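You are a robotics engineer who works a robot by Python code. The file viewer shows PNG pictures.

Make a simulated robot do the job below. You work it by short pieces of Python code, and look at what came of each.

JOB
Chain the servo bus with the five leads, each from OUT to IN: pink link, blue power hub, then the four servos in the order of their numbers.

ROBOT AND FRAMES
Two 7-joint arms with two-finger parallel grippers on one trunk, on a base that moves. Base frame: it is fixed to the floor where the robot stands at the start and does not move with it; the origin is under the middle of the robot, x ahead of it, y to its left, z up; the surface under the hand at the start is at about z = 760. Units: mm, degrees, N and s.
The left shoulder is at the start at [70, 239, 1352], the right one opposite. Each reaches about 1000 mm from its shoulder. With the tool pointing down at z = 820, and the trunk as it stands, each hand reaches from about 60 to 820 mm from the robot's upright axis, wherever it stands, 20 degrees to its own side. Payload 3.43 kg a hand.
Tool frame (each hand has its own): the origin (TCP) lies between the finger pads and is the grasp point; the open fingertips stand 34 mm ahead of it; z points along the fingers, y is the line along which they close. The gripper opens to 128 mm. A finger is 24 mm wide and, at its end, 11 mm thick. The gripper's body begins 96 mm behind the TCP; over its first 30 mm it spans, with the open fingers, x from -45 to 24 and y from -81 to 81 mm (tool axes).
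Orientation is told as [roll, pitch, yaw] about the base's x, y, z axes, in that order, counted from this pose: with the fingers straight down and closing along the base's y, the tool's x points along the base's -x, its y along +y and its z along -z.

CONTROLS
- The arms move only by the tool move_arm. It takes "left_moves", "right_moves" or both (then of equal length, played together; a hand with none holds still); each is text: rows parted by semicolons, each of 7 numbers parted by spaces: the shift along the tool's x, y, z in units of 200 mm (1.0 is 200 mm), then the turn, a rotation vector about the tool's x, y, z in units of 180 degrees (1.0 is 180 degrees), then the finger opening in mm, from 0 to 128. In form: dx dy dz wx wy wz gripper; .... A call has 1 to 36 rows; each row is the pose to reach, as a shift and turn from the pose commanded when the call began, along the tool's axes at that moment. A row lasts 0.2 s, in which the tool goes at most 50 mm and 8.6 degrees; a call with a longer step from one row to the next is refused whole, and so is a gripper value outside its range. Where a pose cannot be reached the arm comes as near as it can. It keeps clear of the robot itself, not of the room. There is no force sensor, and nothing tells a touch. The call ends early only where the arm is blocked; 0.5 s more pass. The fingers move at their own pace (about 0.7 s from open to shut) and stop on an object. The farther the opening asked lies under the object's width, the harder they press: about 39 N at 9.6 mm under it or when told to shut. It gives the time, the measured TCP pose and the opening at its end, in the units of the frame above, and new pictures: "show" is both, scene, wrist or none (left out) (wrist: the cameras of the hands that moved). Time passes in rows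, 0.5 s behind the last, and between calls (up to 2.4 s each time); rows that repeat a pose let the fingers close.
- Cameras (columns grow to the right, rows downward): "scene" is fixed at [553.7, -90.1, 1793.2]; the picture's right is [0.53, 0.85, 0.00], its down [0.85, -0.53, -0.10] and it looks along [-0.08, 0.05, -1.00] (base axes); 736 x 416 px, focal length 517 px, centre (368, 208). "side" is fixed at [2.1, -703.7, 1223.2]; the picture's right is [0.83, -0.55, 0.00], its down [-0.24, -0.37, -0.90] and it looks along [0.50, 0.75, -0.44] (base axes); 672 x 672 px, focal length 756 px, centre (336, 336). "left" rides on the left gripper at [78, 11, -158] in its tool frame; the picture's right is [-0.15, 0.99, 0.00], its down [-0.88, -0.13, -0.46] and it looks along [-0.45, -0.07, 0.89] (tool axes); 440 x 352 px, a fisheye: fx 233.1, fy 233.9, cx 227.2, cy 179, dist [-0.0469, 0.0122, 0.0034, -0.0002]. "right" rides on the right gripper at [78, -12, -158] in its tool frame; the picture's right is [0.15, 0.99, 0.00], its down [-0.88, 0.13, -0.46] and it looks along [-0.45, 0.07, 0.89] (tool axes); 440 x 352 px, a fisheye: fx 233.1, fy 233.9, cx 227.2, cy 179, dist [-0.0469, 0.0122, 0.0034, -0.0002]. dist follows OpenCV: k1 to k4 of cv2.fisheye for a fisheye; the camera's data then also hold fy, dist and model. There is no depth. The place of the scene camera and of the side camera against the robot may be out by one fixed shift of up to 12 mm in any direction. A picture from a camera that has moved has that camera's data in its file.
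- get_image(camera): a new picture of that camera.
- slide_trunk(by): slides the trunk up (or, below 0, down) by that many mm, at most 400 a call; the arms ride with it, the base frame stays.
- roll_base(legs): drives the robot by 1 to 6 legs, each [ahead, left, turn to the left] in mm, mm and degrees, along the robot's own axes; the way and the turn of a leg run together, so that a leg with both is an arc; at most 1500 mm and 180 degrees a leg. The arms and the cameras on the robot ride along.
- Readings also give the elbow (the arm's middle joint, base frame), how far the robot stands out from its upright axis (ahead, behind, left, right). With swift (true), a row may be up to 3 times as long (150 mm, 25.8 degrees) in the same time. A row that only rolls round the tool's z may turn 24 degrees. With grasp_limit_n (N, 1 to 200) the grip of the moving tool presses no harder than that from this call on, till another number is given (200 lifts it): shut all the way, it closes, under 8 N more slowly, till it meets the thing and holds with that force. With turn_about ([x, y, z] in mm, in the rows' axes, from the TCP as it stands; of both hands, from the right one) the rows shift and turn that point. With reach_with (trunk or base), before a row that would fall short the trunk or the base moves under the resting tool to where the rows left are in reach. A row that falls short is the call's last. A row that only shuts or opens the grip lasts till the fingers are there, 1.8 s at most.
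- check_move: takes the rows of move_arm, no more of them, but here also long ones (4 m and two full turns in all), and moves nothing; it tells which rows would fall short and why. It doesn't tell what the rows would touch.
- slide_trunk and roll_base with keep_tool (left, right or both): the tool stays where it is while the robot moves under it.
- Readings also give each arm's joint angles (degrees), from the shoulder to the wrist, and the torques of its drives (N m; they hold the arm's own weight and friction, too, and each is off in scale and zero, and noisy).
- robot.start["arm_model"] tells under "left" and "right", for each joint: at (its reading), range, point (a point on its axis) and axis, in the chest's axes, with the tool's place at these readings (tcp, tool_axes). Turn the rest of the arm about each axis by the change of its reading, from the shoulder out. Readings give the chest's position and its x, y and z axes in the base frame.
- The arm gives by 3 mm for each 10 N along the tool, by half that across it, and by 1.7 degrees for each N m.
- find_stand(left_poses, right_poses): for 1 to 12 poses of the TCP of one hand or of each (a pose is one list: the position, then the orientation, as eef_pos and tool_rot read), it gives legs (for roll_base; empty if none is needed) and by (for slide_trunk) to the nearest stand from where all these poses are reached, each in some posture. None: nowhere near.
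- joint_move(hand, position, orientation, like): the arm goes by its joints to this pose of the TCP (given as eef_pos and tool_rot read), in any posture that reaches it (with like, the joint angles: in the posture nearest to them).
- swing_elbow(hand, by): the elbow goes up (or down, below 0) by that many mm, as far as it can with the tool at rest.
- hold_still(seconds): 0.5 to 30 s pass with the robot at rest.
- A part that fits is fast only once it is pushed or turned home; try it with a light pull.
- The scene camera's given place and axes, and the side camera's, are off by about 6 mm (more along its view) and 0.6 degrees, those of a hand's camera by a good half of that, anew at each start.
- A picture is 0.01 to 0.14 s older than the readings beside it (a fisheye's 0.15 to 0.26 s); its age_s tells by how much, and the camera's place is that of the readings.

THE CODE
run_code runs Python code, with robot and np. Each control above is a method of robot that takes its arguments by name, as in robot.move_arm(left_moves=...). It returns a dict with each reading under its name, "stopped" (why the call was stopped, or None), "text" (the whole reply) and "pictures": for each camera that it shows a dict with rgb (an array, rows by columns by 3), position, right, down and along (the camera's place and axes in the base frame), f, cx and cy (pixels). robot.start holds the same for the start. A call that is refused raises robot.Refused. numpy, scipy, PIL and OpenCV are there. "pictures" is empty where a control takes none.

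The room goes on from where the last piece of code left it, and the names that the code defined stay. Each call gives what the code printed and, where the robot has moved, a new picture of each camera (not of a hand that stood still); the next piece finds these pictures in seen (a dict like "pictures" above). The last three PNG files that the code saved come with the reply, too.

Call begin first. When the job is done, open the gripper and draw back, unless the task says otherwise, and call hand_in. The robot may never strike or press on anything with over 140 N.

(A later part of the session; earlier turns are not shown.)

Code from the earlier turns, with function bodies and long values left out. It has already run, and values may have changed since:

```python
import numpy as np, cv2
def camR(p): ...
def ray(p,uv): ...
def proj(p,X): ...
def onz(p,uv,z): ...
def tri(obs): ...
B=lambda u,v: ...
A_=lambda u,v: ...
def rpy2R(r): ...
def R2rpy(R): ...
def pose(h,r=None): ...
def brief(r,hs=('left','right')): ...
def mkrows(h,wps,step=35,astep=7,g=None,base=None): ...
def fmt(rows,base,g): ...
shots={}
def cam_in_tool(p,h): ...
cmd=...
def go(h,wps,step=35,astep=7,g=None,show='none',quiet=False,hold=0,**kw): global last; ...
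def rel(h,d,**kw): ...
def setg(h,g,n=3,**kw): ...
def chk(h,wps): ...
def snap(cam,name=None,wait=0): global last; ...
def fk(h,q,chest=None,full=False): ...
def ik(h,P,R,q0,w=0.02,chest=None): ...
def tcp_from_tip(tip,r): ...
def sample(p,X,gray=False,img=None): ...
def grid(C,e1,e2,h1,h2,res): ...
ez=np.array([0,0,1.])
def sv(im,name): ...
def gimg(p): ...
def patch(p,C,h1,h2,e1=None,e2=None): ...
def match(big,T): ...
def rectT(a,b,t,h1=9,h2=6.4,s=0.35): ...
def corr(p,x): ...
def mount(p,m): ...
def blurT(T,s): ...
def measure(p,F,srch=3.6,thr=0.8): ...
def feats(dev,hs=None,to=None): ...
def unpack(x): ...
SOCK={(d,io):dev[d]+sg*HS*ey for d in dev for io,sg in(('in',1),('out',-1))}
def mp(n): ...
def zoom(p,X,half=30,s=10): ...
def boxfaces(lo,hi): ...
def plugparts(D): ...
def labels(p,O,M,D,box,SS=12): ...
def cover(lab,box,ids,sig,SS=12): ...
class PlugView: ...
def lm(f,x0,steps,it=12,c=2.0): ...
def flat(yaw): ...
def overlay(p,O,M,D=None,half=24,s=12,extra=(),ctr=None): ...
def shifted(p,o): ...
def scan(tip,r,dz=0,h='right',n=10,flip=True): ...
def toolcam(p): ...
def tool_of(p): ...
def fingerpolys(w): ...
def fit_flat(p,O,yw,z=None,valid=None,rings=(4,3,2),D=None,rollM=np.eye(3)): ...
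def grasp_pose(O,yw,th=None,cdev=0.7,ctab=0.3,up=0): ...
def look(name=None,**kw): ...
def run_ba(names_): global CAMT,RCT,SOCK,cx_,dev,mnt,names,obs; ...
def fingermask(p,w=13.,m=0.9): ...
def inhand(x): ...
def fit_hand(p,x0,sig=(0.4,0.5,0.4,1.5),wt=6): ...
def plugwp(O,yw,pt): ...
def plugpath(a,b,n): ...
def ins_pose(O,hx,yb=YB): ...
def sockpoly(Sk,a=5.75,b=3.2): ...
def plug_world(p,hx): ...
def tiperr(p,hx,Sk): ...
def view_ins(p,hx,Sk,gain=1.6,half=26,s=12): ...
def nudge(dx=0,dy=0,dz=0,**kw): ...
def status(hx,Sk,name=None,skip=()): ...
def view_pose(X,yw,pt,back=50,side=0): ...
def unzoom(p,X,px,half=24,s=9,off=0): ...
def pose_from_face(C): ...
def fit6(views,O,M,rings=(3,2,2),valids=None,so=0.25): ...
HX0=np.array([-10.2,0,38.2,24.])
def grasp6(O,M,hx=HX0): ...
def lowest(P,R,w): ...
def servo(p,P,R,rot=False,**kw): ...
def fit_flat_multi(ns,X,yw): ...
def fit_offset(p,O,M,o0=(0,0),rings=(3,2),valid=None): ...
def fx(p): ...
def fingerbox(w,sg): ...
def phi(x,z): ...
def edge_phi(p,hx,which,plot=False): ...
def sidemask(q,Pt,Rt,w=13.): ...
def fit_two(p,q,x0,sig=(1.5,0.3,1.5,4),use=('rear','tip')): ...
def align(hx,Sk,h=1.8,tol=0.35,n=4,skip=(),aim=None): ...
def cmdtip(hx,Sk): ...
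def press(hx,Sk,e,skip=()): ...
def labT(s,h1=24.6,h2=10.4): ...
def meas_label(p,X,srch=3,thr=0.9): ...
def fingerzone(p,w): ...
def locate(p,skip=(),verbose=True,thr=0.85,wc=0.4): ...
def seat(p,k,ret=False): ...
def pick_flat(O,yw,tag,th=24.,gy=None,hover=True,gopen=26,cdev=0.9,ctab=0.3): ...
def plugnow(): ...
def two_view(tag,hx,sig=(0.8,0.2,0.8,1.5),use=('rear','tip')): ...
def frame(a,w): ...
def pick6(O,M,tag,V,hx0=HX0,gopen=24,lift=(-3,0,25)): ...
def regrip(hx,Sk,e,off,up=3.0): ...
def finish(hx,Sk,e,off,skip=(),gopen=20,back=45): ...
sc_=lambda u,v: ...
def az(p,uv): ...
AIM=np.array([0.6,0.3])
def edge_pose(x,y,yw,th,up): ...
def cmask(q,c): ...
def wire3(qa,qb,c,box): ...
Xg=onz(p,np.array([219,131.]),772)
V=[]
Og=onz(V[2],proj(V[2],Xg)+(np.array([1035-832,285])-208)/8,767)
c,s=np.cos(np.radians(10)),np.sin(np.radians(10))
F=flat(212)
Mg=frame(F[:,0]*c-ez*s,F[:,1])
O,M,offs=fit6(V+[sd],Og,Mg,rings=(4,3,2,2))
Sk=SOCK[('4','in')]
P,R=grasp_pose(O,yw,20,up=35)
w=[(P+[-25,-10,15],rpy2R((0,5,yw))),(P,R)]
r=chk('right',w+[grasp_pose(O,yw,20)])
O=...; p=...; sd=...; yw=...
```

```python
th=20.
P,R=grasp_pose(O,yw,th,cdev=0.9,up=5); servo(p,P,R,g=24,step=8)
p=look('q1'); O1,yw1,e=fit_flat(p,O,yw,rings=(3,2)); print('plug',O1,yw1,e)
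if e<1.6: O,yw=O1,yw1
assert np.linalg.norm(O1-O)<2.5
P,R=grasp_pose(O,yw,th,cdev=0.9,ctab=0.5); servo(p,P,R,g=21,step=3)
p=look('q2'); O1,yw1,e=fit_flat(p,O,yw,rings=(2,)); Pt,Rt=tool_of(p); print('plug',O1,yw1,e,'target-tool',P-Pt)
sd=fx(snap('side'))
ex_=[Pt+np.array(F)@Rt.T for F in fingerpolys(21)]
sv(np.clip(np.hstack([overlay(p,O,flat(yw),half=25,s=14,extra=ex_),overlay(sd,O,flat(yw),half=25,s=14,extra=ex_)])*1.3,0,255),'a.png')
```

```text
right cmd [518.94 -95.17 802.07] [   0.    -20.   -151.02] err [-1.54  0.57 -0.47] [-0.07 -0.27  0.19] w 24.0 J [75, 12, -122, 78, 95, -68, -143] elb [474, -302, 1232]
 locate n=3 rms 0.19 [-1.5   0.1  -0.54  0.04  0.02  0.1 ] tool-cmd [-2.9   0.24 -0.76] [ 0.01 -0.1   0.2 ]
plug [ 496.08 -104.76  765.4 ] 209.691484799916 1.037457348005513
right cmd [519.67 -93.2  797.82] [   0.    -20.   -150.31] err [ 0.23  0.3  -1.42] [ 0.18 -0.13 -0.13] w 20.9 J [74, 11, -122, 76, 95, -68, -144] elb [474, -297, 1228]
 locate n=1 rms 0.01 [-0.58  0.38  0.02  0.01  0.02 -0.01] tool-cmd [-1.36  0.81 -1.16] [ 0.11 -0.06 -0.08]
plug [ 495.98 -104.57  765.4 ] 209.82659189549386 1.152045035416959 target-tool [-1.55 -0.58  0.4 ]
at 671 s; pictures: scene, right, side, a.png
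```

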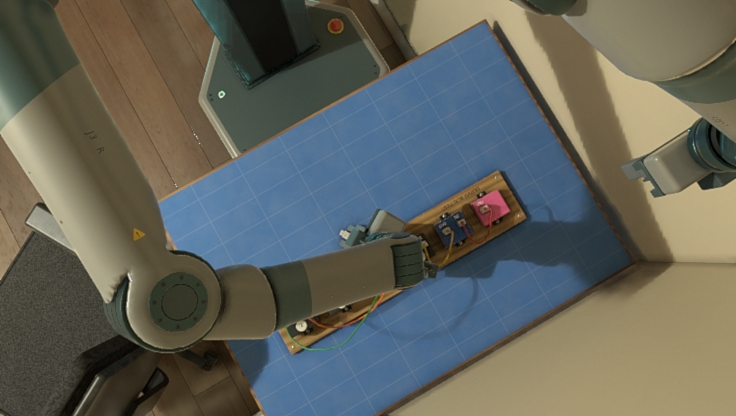

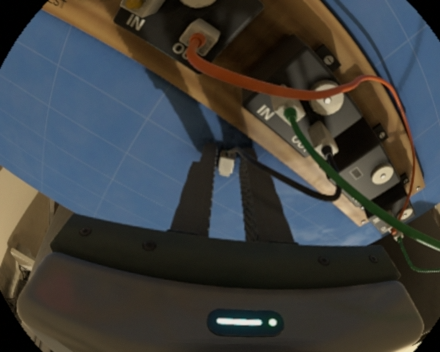

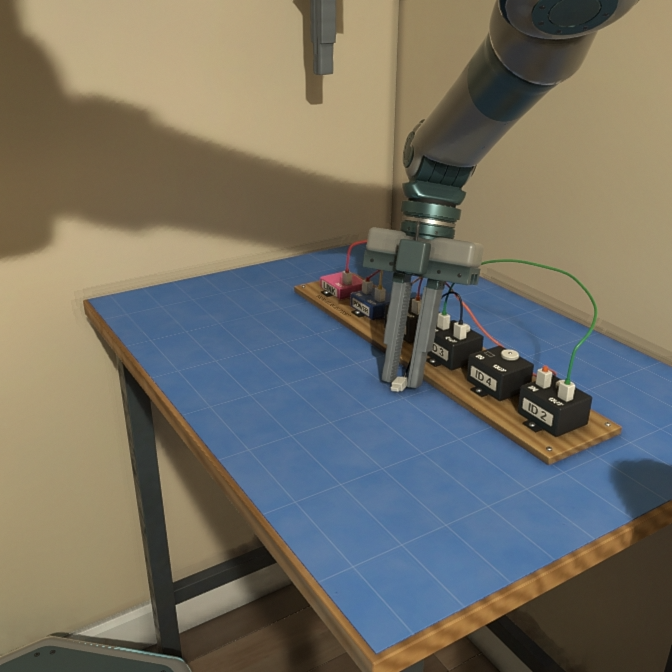

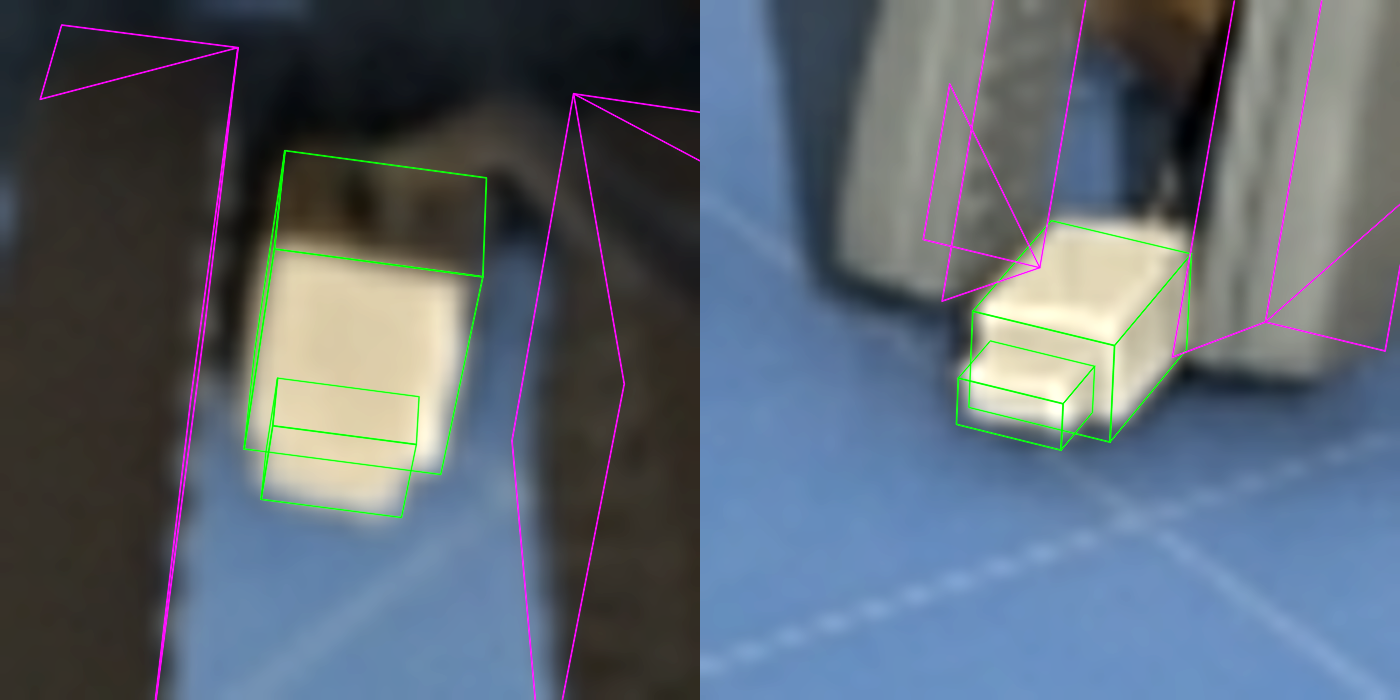

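```python
servo(p,P+[0.4,0.2,0],R,g=17,hold=2,quiet=True); setg('right',0,4)
p=look('q3'); Pt,Rt=tool_of(p); Mh=Rt.T@flat(yw); h0=np.r_[Rt.T@(O+[0,0,0.4]-Pt),np.degrees(np.arctan2(Mh[2,0],-Mh[0,0]))]; h0[1]=-0.05; print('hand prior',h0); hx=h0
a=plugnow(); print(a)
w=plugpath(a,(493,-106,782,207,-15),1)+plugpath((493,-106,782,207,-15),(490,-140,805,178,10),3)
go('right',w,step=10,astep=5)
h=two_view('q4',hx,sig=(0.8,0.2,0.8,1.5)); print(h)
```

```text
right cmd [518.52 -93.58 798.22] [   0.    -20.   -150.31] err [-1.22  1.28 -0.22] [-0.05  0.09 -0.09] w 11.9 J [74, 12, -122, 77, 95, -68, -144] elb [471, -297, 1231]
 locate n=1 rms 0.01 [-0.66  0.6  -0.04  0.02  0.02 -0.02] tool-cmd [-1.7   1.19 -0.24] [ 0.01  0.06 -0.07]
hand prior [-11.65  -0.05  38.5   20.05]
[ 497.55 -105.48  766.02  209.69  -20.  ]
right cmd [ 494.78 -140.22  844.94] [  0.  10. 178.] err [-0.18  0.22 -1.14] [-0.11 -0.3   0.18] w 11.9 J [78, 29, -124, 113, 49, -62, -77] elb [447, -420, 1261]
 locate n=10 rms 0.11 [-0.72  0.25 -0.25 -0.06  0.03  0.01] tool-cmd [-1.33 -0.16 -1.1 ] [-0.13 -0.07  0.06]
fit_two [-10.15  -0.03  37.8   21.33   0.08  -0.1 ] edges {'rear': array([-19.37, -19.31,  55.76]), 'tip': array([-25.45, -25.43,  76.98])} [ 0.77 -0.73  1.87  0.12 -0.88  0.86  0.41 -0.49]
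[-10.15  -0.03  37.8   21.33]
at 677 s; pictures: scene, right, side, a.png
```

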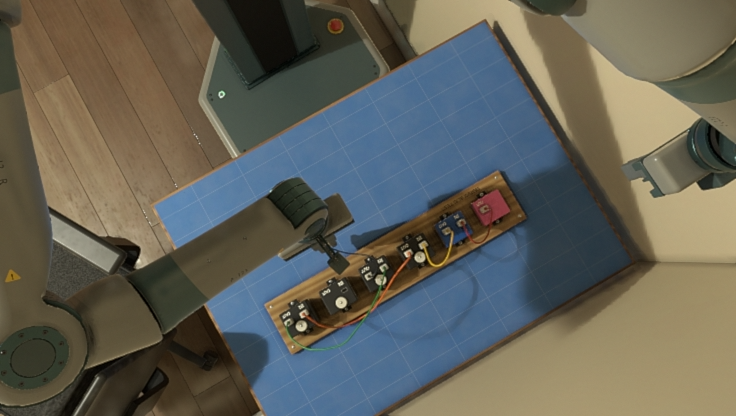

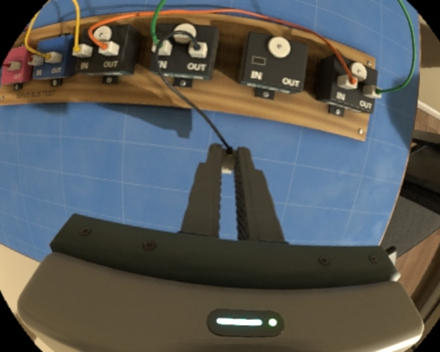

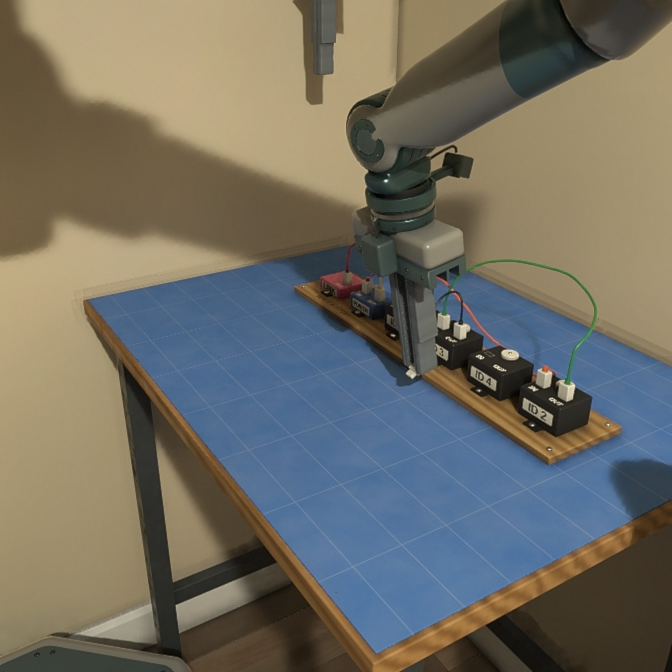

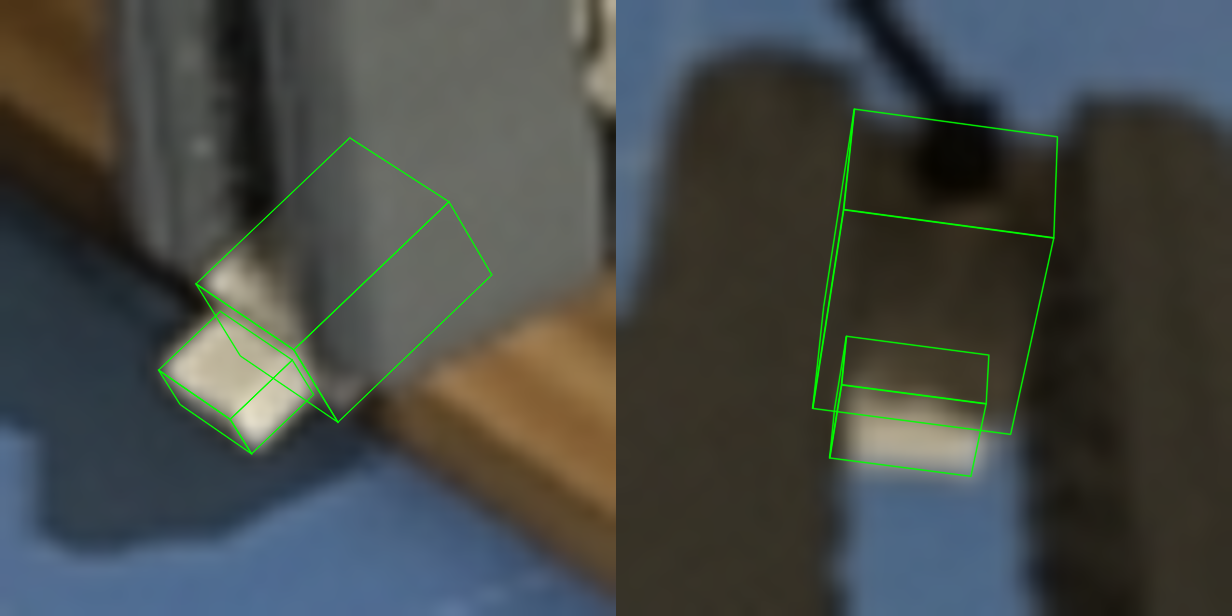

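```python
hx=np.array([-10.25,-0.04,37.8,20.9])
Sk=SOCK[('4','in')]
a=plugnow()
w=plugpath(a,(520,-152,828,177.9,48),3)+plugpath((520,-152,828,177.9,48),(562,-158,836,177.9,90-hx[3]),3)+[ins_pose(Sk+[0,0,21],hx)]
r=chk('right',w)
if 'every row' in r['text']:
    go('right',w,step=12,astep=5)
    p,e=align(hx,Sk)
    sv(view_ins(p,hx,Sk),'a.png')
```

```text
every row is in reach
right cmd [ 558.11 -157.26  850.86] [  0.   69.1 177.9] err [-1.31 -1.04 -1.56] [-0.22 -0.19 -0.16] w 11.5 J [52, 30, -120, 108, -28, -91, -60] elb [364, -430, 1117]
tip [-0.69 -0.73 13.21] cmdtip [ 0.  0. 14.] n 8 drot [-0.21 -0.21 -0.17] tq [18.74, 1.95, 6.75, 3.7, -1.05, -0.66, 0.12] w 11.5
tip [-0.14  1.66  1.58] cmdtip [1.29 1.03 2.59] n 9 drot [-0.19 -0.23 -0.19] tq [18.69, 2.41, 6.54, 3.83, -0.97, -0.58, 0.11] w 11.5
tip [0.81 0.35 2.13] cmdtip [ 1.88 -0.06  2.81] n 9 drot [-0.21 -0.22 -0.18] tq [18.11, 1.77, 6.7, 3.86, -1.02, -0.62, 0.15] w 11.5
at 685 s; pictures: scene, right, side, a.png
```

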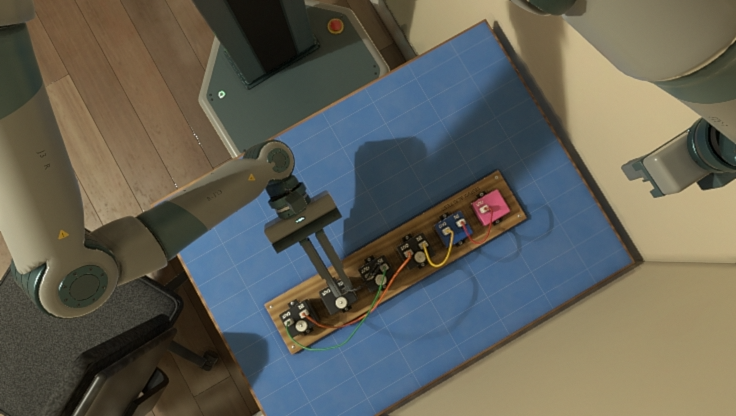

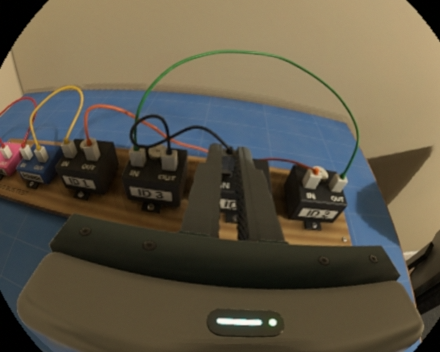

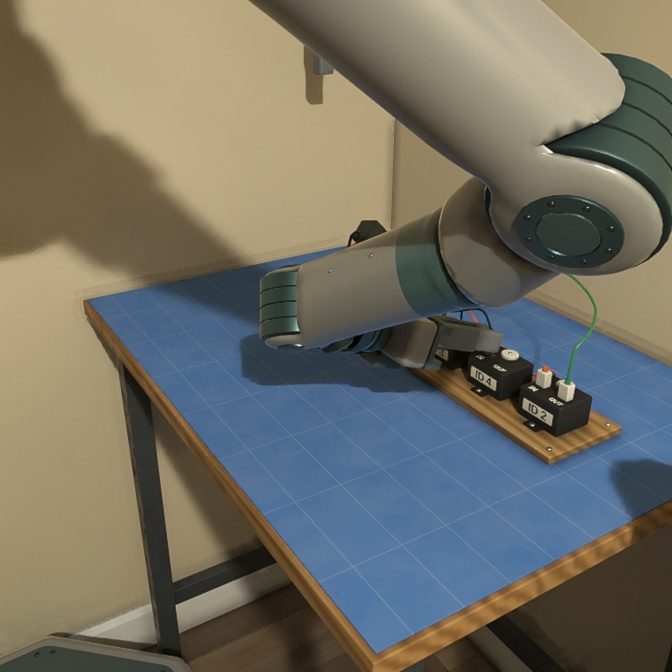

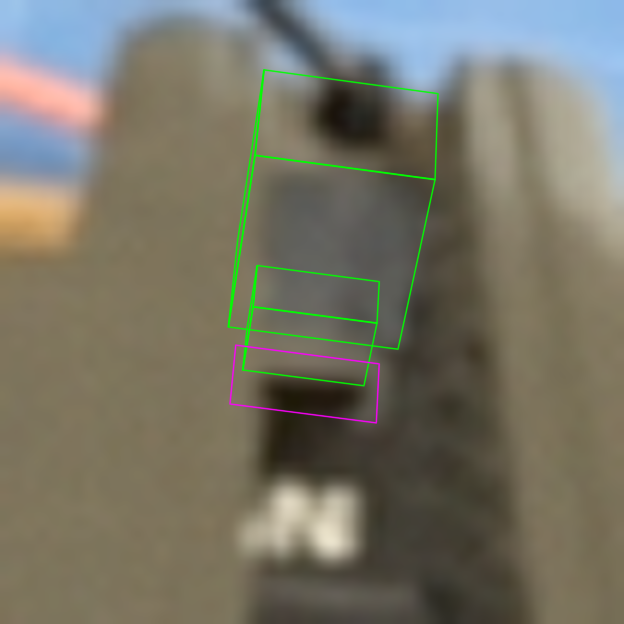

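```python
sc=fx(snap('scene'))
Xl=np.array([580,-90,845.])
sv(np.clip(np.hstack([zoom(p,Xl,45,10),zoom(sc,Xl,30,15)]).astype(float)*1.6,0,255),'a.png')
sv(np.clip(np.hstack([zoom(shots['q4L'],Xl,45,10),zoom(shots['n2L'],Xl,45,10)]).astype(float)*1.6,0,255),'b.png')
```

```text
at 685 s; pictures: a.png, b.png
```

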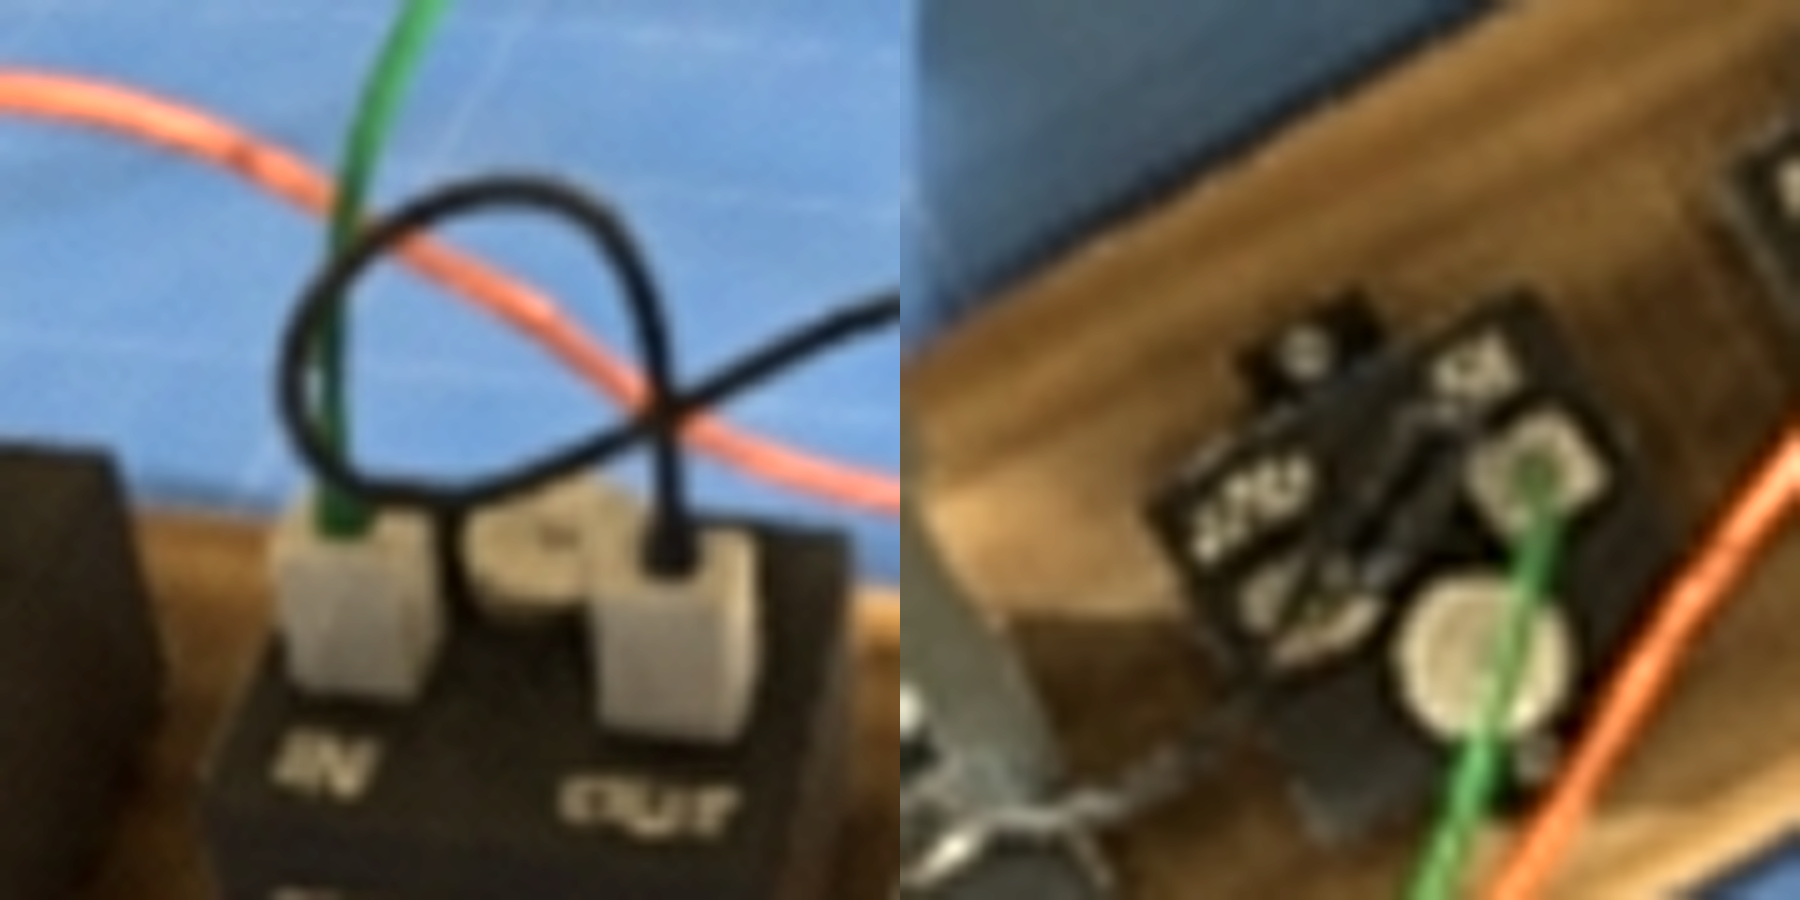

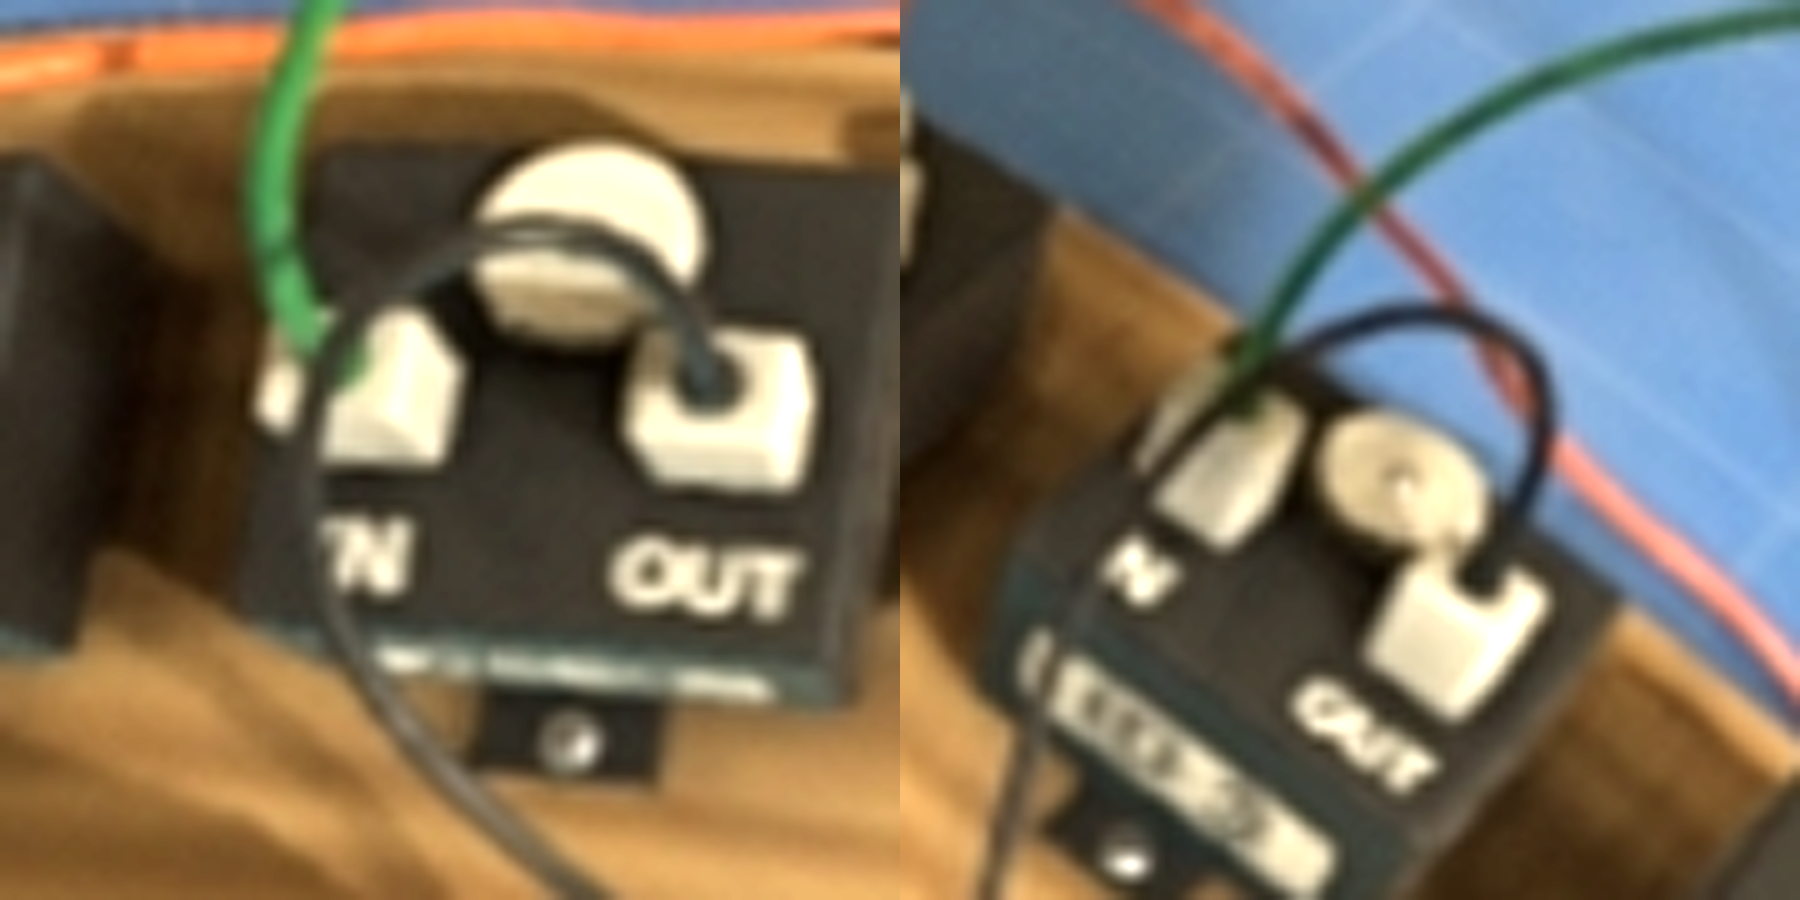

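```python
nudge(dz=18,step=6)
a=plugnow()
pts=[a,(540,-160,850,178,55),(480,-155,865,180,25),(452,-150,880,190,0),(470,-195,885,195,0)]
w=sum([plugpath(pts[i],pts[i+1],2) for i in range(len(pts)-1)],[])
S3=SOCK[('3','out')]+[0,0,21]; Oh,Mh=inhand(hx)
print([round(float(np.linalg.norm(P+R@(Oh-21*Mh[:,0])-S3))) for P,R in w])
r=chk('right',w)
if 'every row' in r['text']:
    go('right',w,step=12,astep=6)
    p=look('r1'); sd=fx(snap('side')); Xl=np.array([560,-120,855.])
    sv(np.clip(np.hstack([zoom(p,Xl,90,5),zoom(sd,Xl,75,6)]).astype(float)*1.3,0,255),'a.png')
```

```text
[69, 84, 101, 121, 130, 141, 142, 148]
every row is in reach
right cmd [ 479.91 -192.39  922.8 ] [   0.    0. -165.] err [0.19 0.29 0.1 ] [0.19 0.05 0.  ] w 11.7 J [77, 42, -108, 118, 68, -72, -113] elb [400, -501, 1277]
 locate n=7 rms 0.04 [-1.03  0.69 -0.36  0.04  0.07  0.02] tool-cmd [-1.66  0.69 -0.64] [ 0.11  0.04 -0.  ]
at 691 s; pictures: scene, right, side, a.png
```

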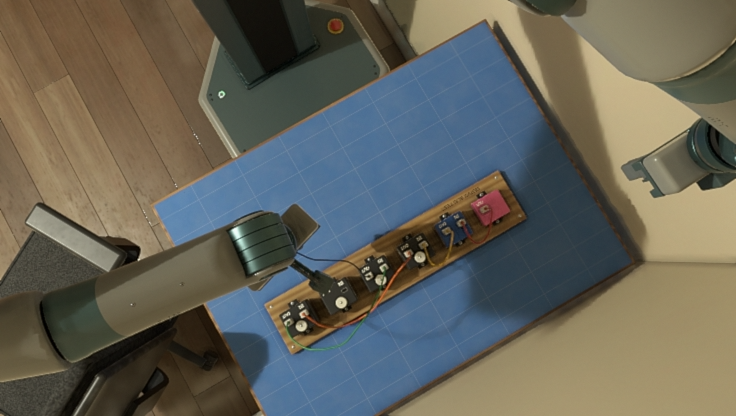

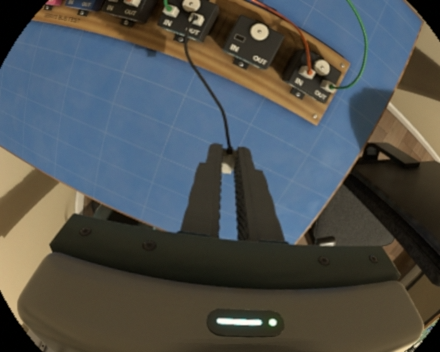

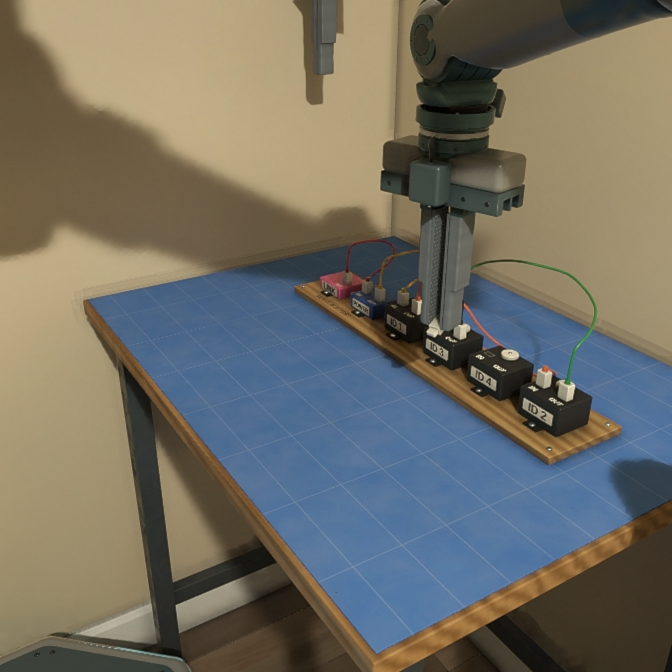

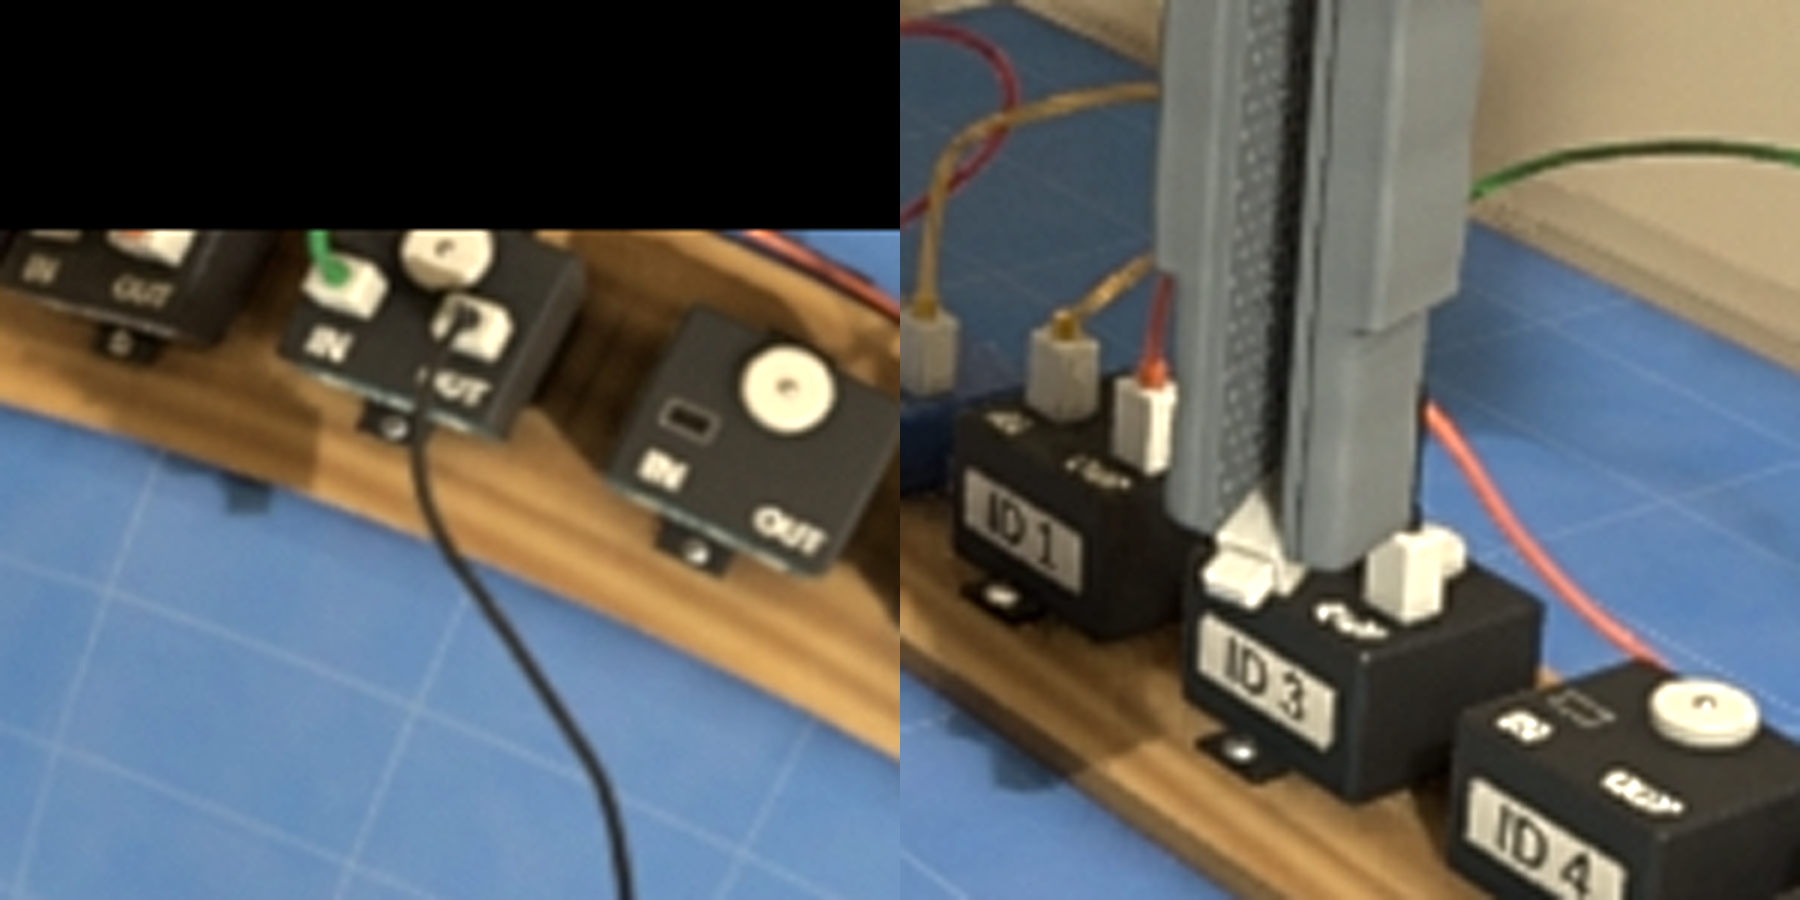

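```python
a=plugnow()
pts=[a,(505,-215,900,200,5),(550,-232,890,195,30),(575,-205,865,183,55),(586,-165,842,177.9,90-hx[3])]
w=sum([plugpath(pts[i],pts[i+1],2) for i in range(len(pts)-1)],[])+[ins_pose(Sk+[0,0,21],hx)]
print([round(float(np.linalg.norm(P+R@(Oh-21*Mh[:,0])-S3))) for P,R in w])
r=chk('right',w)
if 'every row' in r['text']:
    go('right',w,step=12,astep=5)
    p=look('r2'); sc=fx(snap('scene')); Xl=np.array([590,-120,855.])
    sv(np.clip(np.hstack([zoom(p,Xl,75,6),zoom(sc,Xl,45,10)]).astype(float)*1.4,0,255),'a.png')
```

```text
[147, 148, 147, 149, 133, 115, 93, 70, 57]
every row is in reach
right cmd [ 558.11 -157.26  850.86] [  0.   69.1 177.9] err [-1.31  0.26 -0.76] [-0.14  0.1   0.23] w 11.7 J [41, 34, -102, 108, -35, -84, -71] elb [304, -457, 1075]
 locate n=8 rms 0.05 [-0.35 -0.15  0.05 -0.01  0.04  0.11] tool-cmd [-0.77  0.36 -0.19] [-0.11  0.1   0.27]
at 697 s; pictures: scene, right, side, a.png
```

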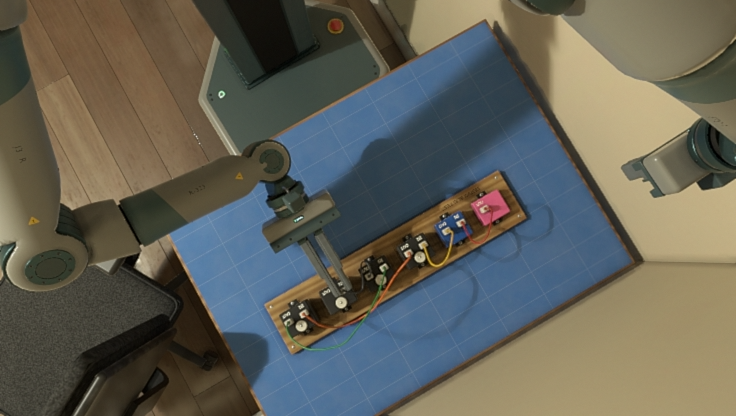

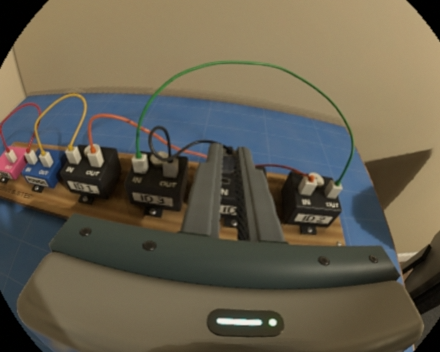

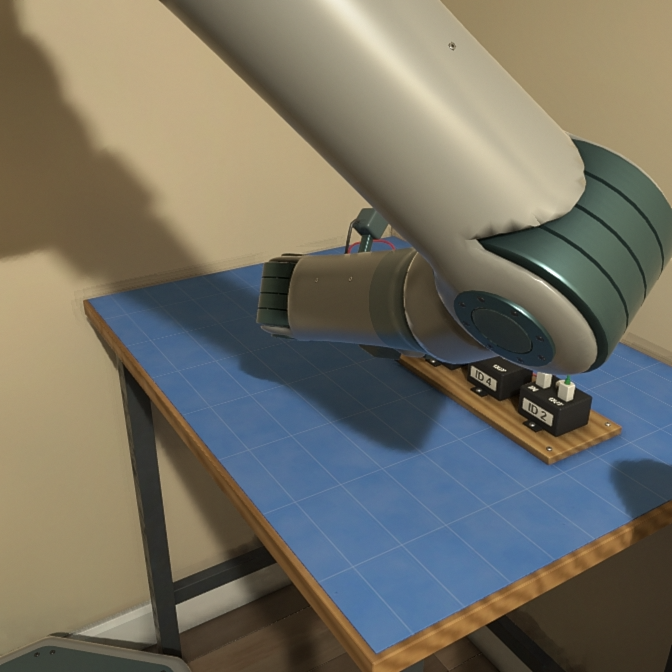

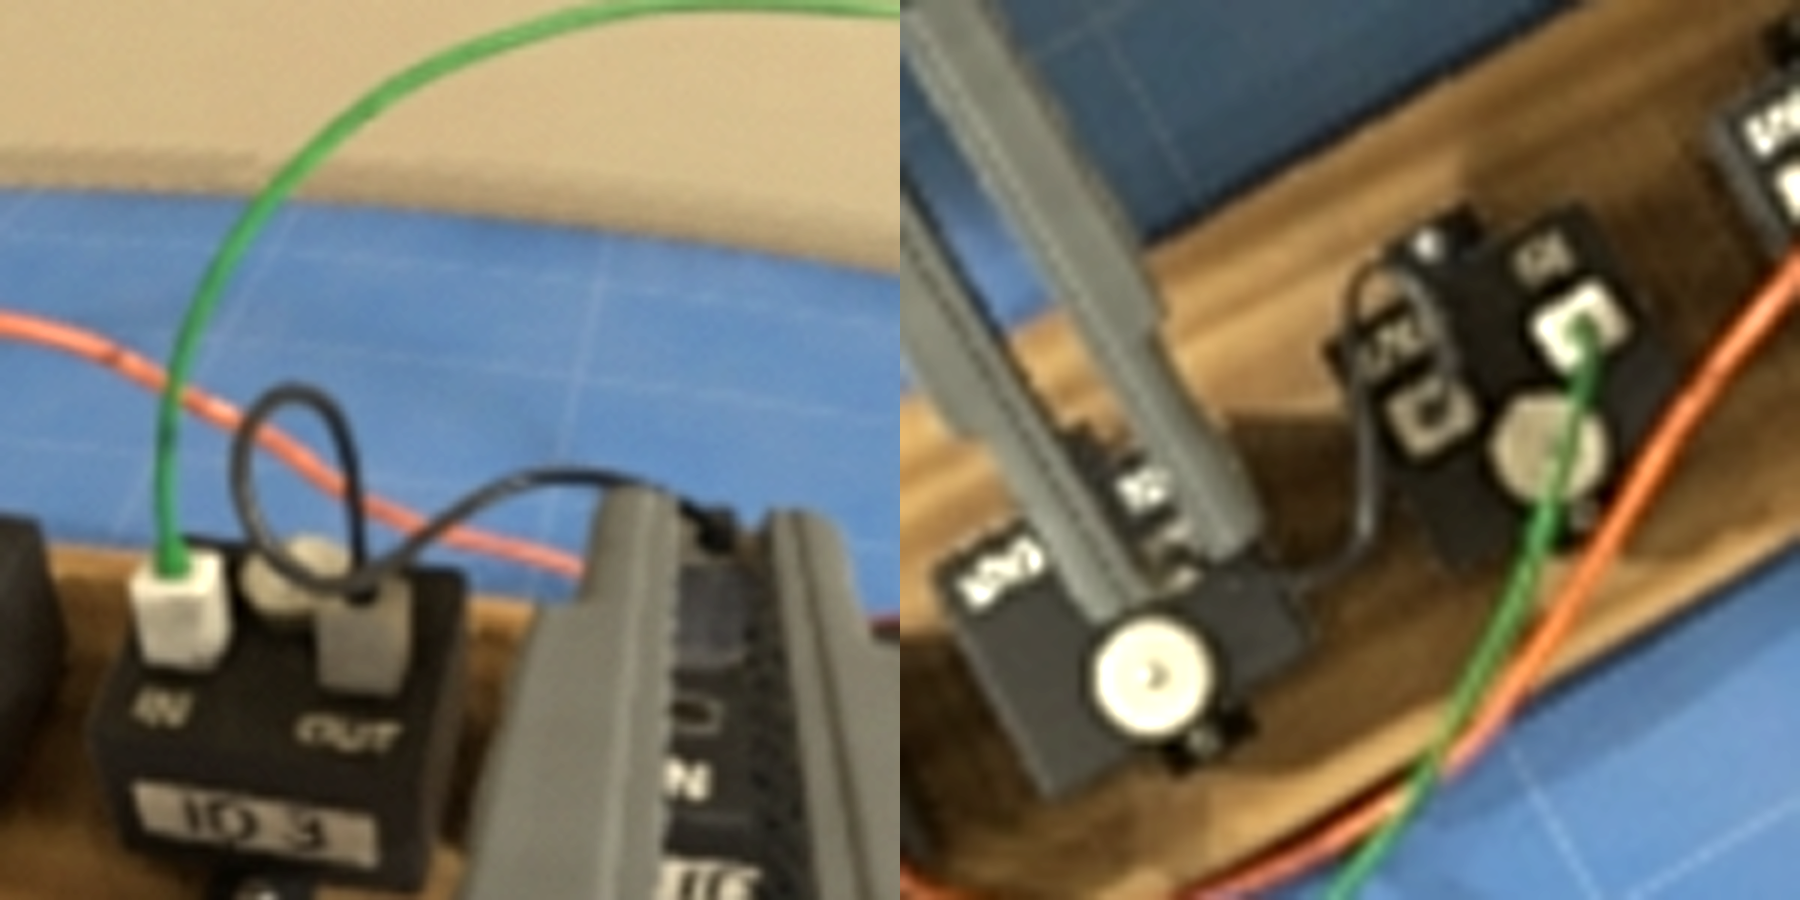

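```python
p,e=align(hx,Sk)
print(e)
if abs(e[0]-AIM[0])<0.7 and abs(e[1]-AIM[1])<0.6:
    ok,p,e,off=press(hx,Sk,e); print(ok,e,off)
sv(view_ins(p,hx,Sk),'a.png')
```

```text
tip [-0.74  0.42 13.86] cmdtip [ 0.  0. 14.] n 8 drot [-0.12  0.11  0.28] tq [16.3, 3.92, 6.91, 4.57, -1.12, -0.41, 0.11] w 11.7
tip [0.39 0.59 2.4 ] cmdtip [ 1.34 -0.12  1.94] n 9 drot [-0.1   0.05  0.31] tq [16.34, 4.02, 6.84, 4.27, -1.13, -0.45, 0.17] w 11.7
[0.39 0.59 2.4 ]
tip [0.69 0.41 0.27] cmdtip [ 1.34 -0.12  0.34] n 9 drot [-0.1   0.01  0.28] tq [15.54, 3.69, 6.79, 4.55, -0.95, -0.41, 0.1] w 11.7
tip [ 0.75  0.3  -1.33] cmdtip [ 1.34 -0.12 -1.26] n 9 drot [-0.09 -0.05  0.29] tq [14.51, 3.09, 5.93, 4.04, -0.61, -0.25, 0.14] w 11.7
tip [ 0.67  0.23 -2.17] cmdtip [ 1.34 -0.12 -2.86] n 9 drot [-0.04 -0.31  0.05] tq [13.75, 3.5, 5.49, 2.8, -0.03, -0.08, 0.18] w 11.7
tip [ 0.73  0.49 -3.3 ] cmdtip [ 1.34 -0.12 -4.46] n 9 drot [-0.13 -0.34 -0.32] tq [13.39, 2.59, 5.14, 3.78, 0.1, 0.39, 0.1] w 11.7
tip [ 0.73  0.58 -3.66] cmdtip [ 1.34 -0.12 -6.06] n 9 drot [-0.09 -0.53 -0.26] tq [12.21, 3.13, 4.58, 3.18, 0.51, 0.43, 0.17] w 11.7
tip [ 0.77  0.63 -5.82] cmdtip [ 1.34 -0.12 -7.66] n 9 drot [-0.05 -0.46 -0.25] tq [12.57, 3.06, 4.63, 3.41, 0.4, 0.51, 0.12] w 11.7
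tip [ 0.77  0.66 -7.39] cmdtip [ 1.34 -0.12 -9.26] n 9 drot [-0.09 -0.48 -0.3 ] tq [12.32, 2.59, 4.18, 3.36, 0.44, 0.68, 0.17] w 11.7
tip [ 0.78  0.71 -7.36] cmdtip [  1.34  -0.12 -10.86] n 9 drot [-0.05 -0.78 -0.35] tq [10.94, 2.16, 3.7, 2.79, 1.09, 1.03, 0.09] w 11.7
tip [ 0.86  0.7  -7.41] cmdtip [  1.34  -0.12 -12.46] n 9 drot [-0.02 -1.02 -0.34] tq [9.11, 2.29, 2.3, 1.85, 2.01, 1.51, 0.07] w 11.7
tip [ 0.87  0.66 -7.37] cmdtip [  1.34  -0.12 -14.06] n 9 drot [-0.02 -1.27 -0.34] tq [7.16, 1.83, 1.14, 1.15, 2.76, 1.88, 0.12] w 11.7
depth -7.373185875377885 load 6.226798852456909
True [ 0.87  0.66 -7.37] -0.4621987764788855
at 709 s; pictures: scene, right, side, a.png
```

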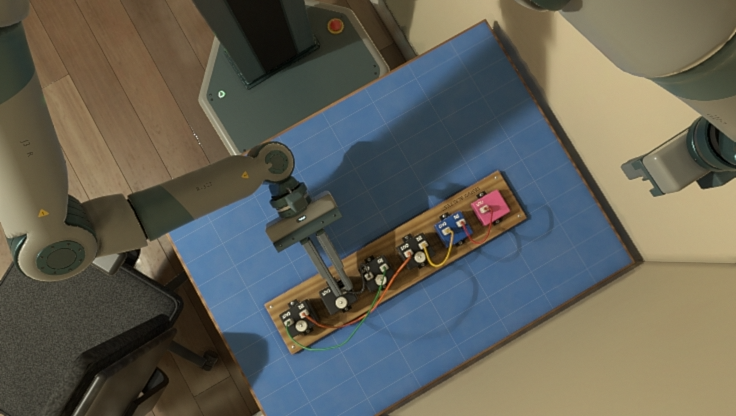

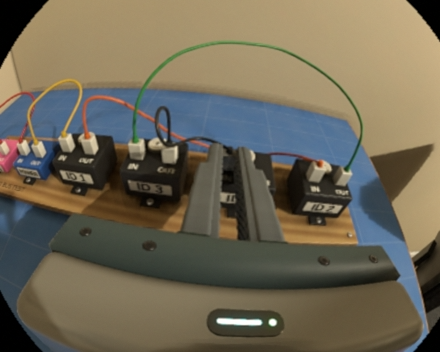

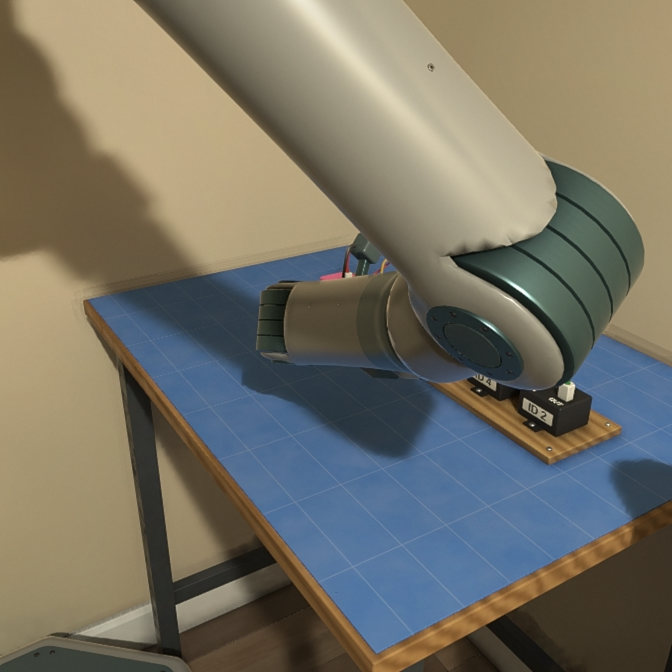

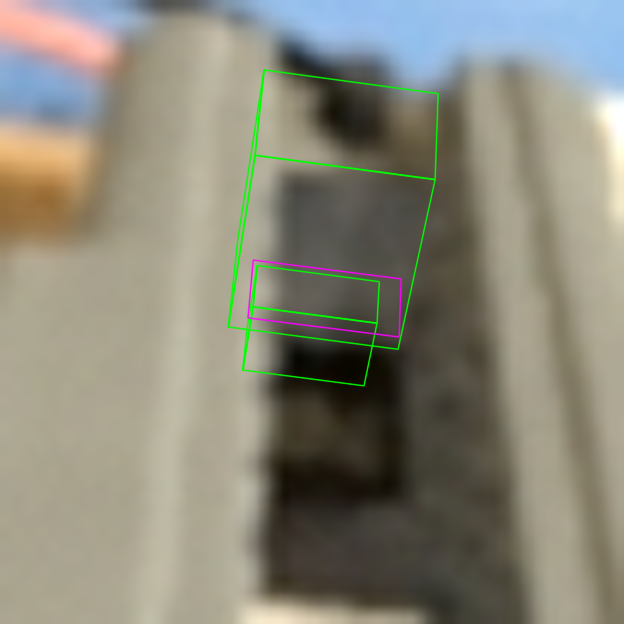

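```python
hx,p,e=regrip(hx,Sk,e,off,up=2.2)
ok,p,e,off=press(hx,Sk,e); print(ok,e,off)
p=finish(hx,Sk,e,off)
for k in [('4','in'),('3','out'),('3','in'),('2','in'),('2','out')]: print(k,seat(p,k))
sv(np.clip(zoom(p,Sk+[0,10,5],70,8)*1.3,0,255),'a.png')
```

```text
tip [ 0.71  0.69 -7.39] cmdtip [ 1.34 -0.12 -8.34] n 9 drot [-0.06 -0.2  -0.25] tq [15.41, 2.28, 6.14, 4.01, -0.61, 0.11, 0.16] w 11.7
new in-hand [-11.36  -0.04  38.15  20.9 ]
tip [ 0.69  0.94 -7.39] cmdtip [ 0.78 -0.12 -6.8 ] n 9 drot [ 0.01 -0.03  0.27] tq [16.23, 3.43, 7.08, 3.76, -1.01, -0.51, 0.13] w 11.9
tip [ 0.71  0.92 -7.39] cmdtip [ 0.78 -0.12 -8.4 ] n 9 drot [ 0.03 -0.21  0.28] tq [14.52, 3.21, 5.96, 3.65, -0.54, -0.33, 0.13] w 11.9
tip [ 0.75  0.89 -7.58] cmdtip [  0.78  -0.12 -10.  ] n 9 drot [ 0.04 -0.56  0.2 ] tq [12.9, 3.62, 4.71, 3.03, 0.44, 0.24, 0.14] w 11.9
tip [ 0.82  0.86 -7.78] cmdtip [  0.78  -0.12 -11.6 ] n 9 drot [ 0.08 -0.89  0.15] tq [10.95, 3.35, 3.48, 2.19, 1.44, 0.73, 0.12] w 11.9
tip [ 0.83  0.86 -7.82] cmdtip [  0.78  -0.12 -13.2 ] n 9 drot [ 0.07 -1.07  0.12] tq [9.54, 3.53, 2.79, 1.79, 1.95, 0.91, 0.12] w 11.9
tip [ 0.87  0.81 -7.9 ] cmdtip [  0.78  -0.12 -14.8 ] n 9 drot [ 0.08 -1.39  0.1 ] tq [7.91, 3.29, 1.64, 0.75, 2.78, 1.44, 0.14] w 11.9
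depth -7.901016471638968 load 7.493742090586693
True [ 0.87  0.81 -7.9 ] 0.5913951648186639
tip [ 0.66  0.81 -7.77] cmdtip [ 0.78 -0.12 -5.61] n 9 drot [0.06 0.24 0.31] tq [18.08, 4.39, 8.03, 4.66, -1.6, -0.9, 0.12] w 11.9
pull moved it by 0.13
tip [ 0.85  0.75 -7.88] cmdtip [  0.78  -0.12 -14.81] n 9 drot [ 0.02 -1.5   0.01] tq [8.23, 2.48, 1.51, 1.57, 2.54, 1.52, 0.17] w 11.9
right cmd [ 516.94 -155.87  849.97] [  0.   69.1 177.9] err [-0.04  0.77 -1.27] [ 0.07 -0.1   0.19] w 19.7 J [38, 35, -104, 111, -38, -88, -71] elb [290, -460, 1063]
 locate n=7 rms 0.05 [-0.28  0.39 -0.53  0.01  0.06  0.05] tool-cmd [-0.38  0.65 -1.35] [ 0.01 -0.05  0.14]
('4', 'in') [ 0.1  -0.03]
('3', 'out') [ 0.26 -0.04]
('3', 'in') [-0.02 -0.14]
('2', 'in') [ 0.24 -0.33]
('2', 'out') [ 0.32 -0.33]
at 727 s; pictures: scene, right, side, a.png
```

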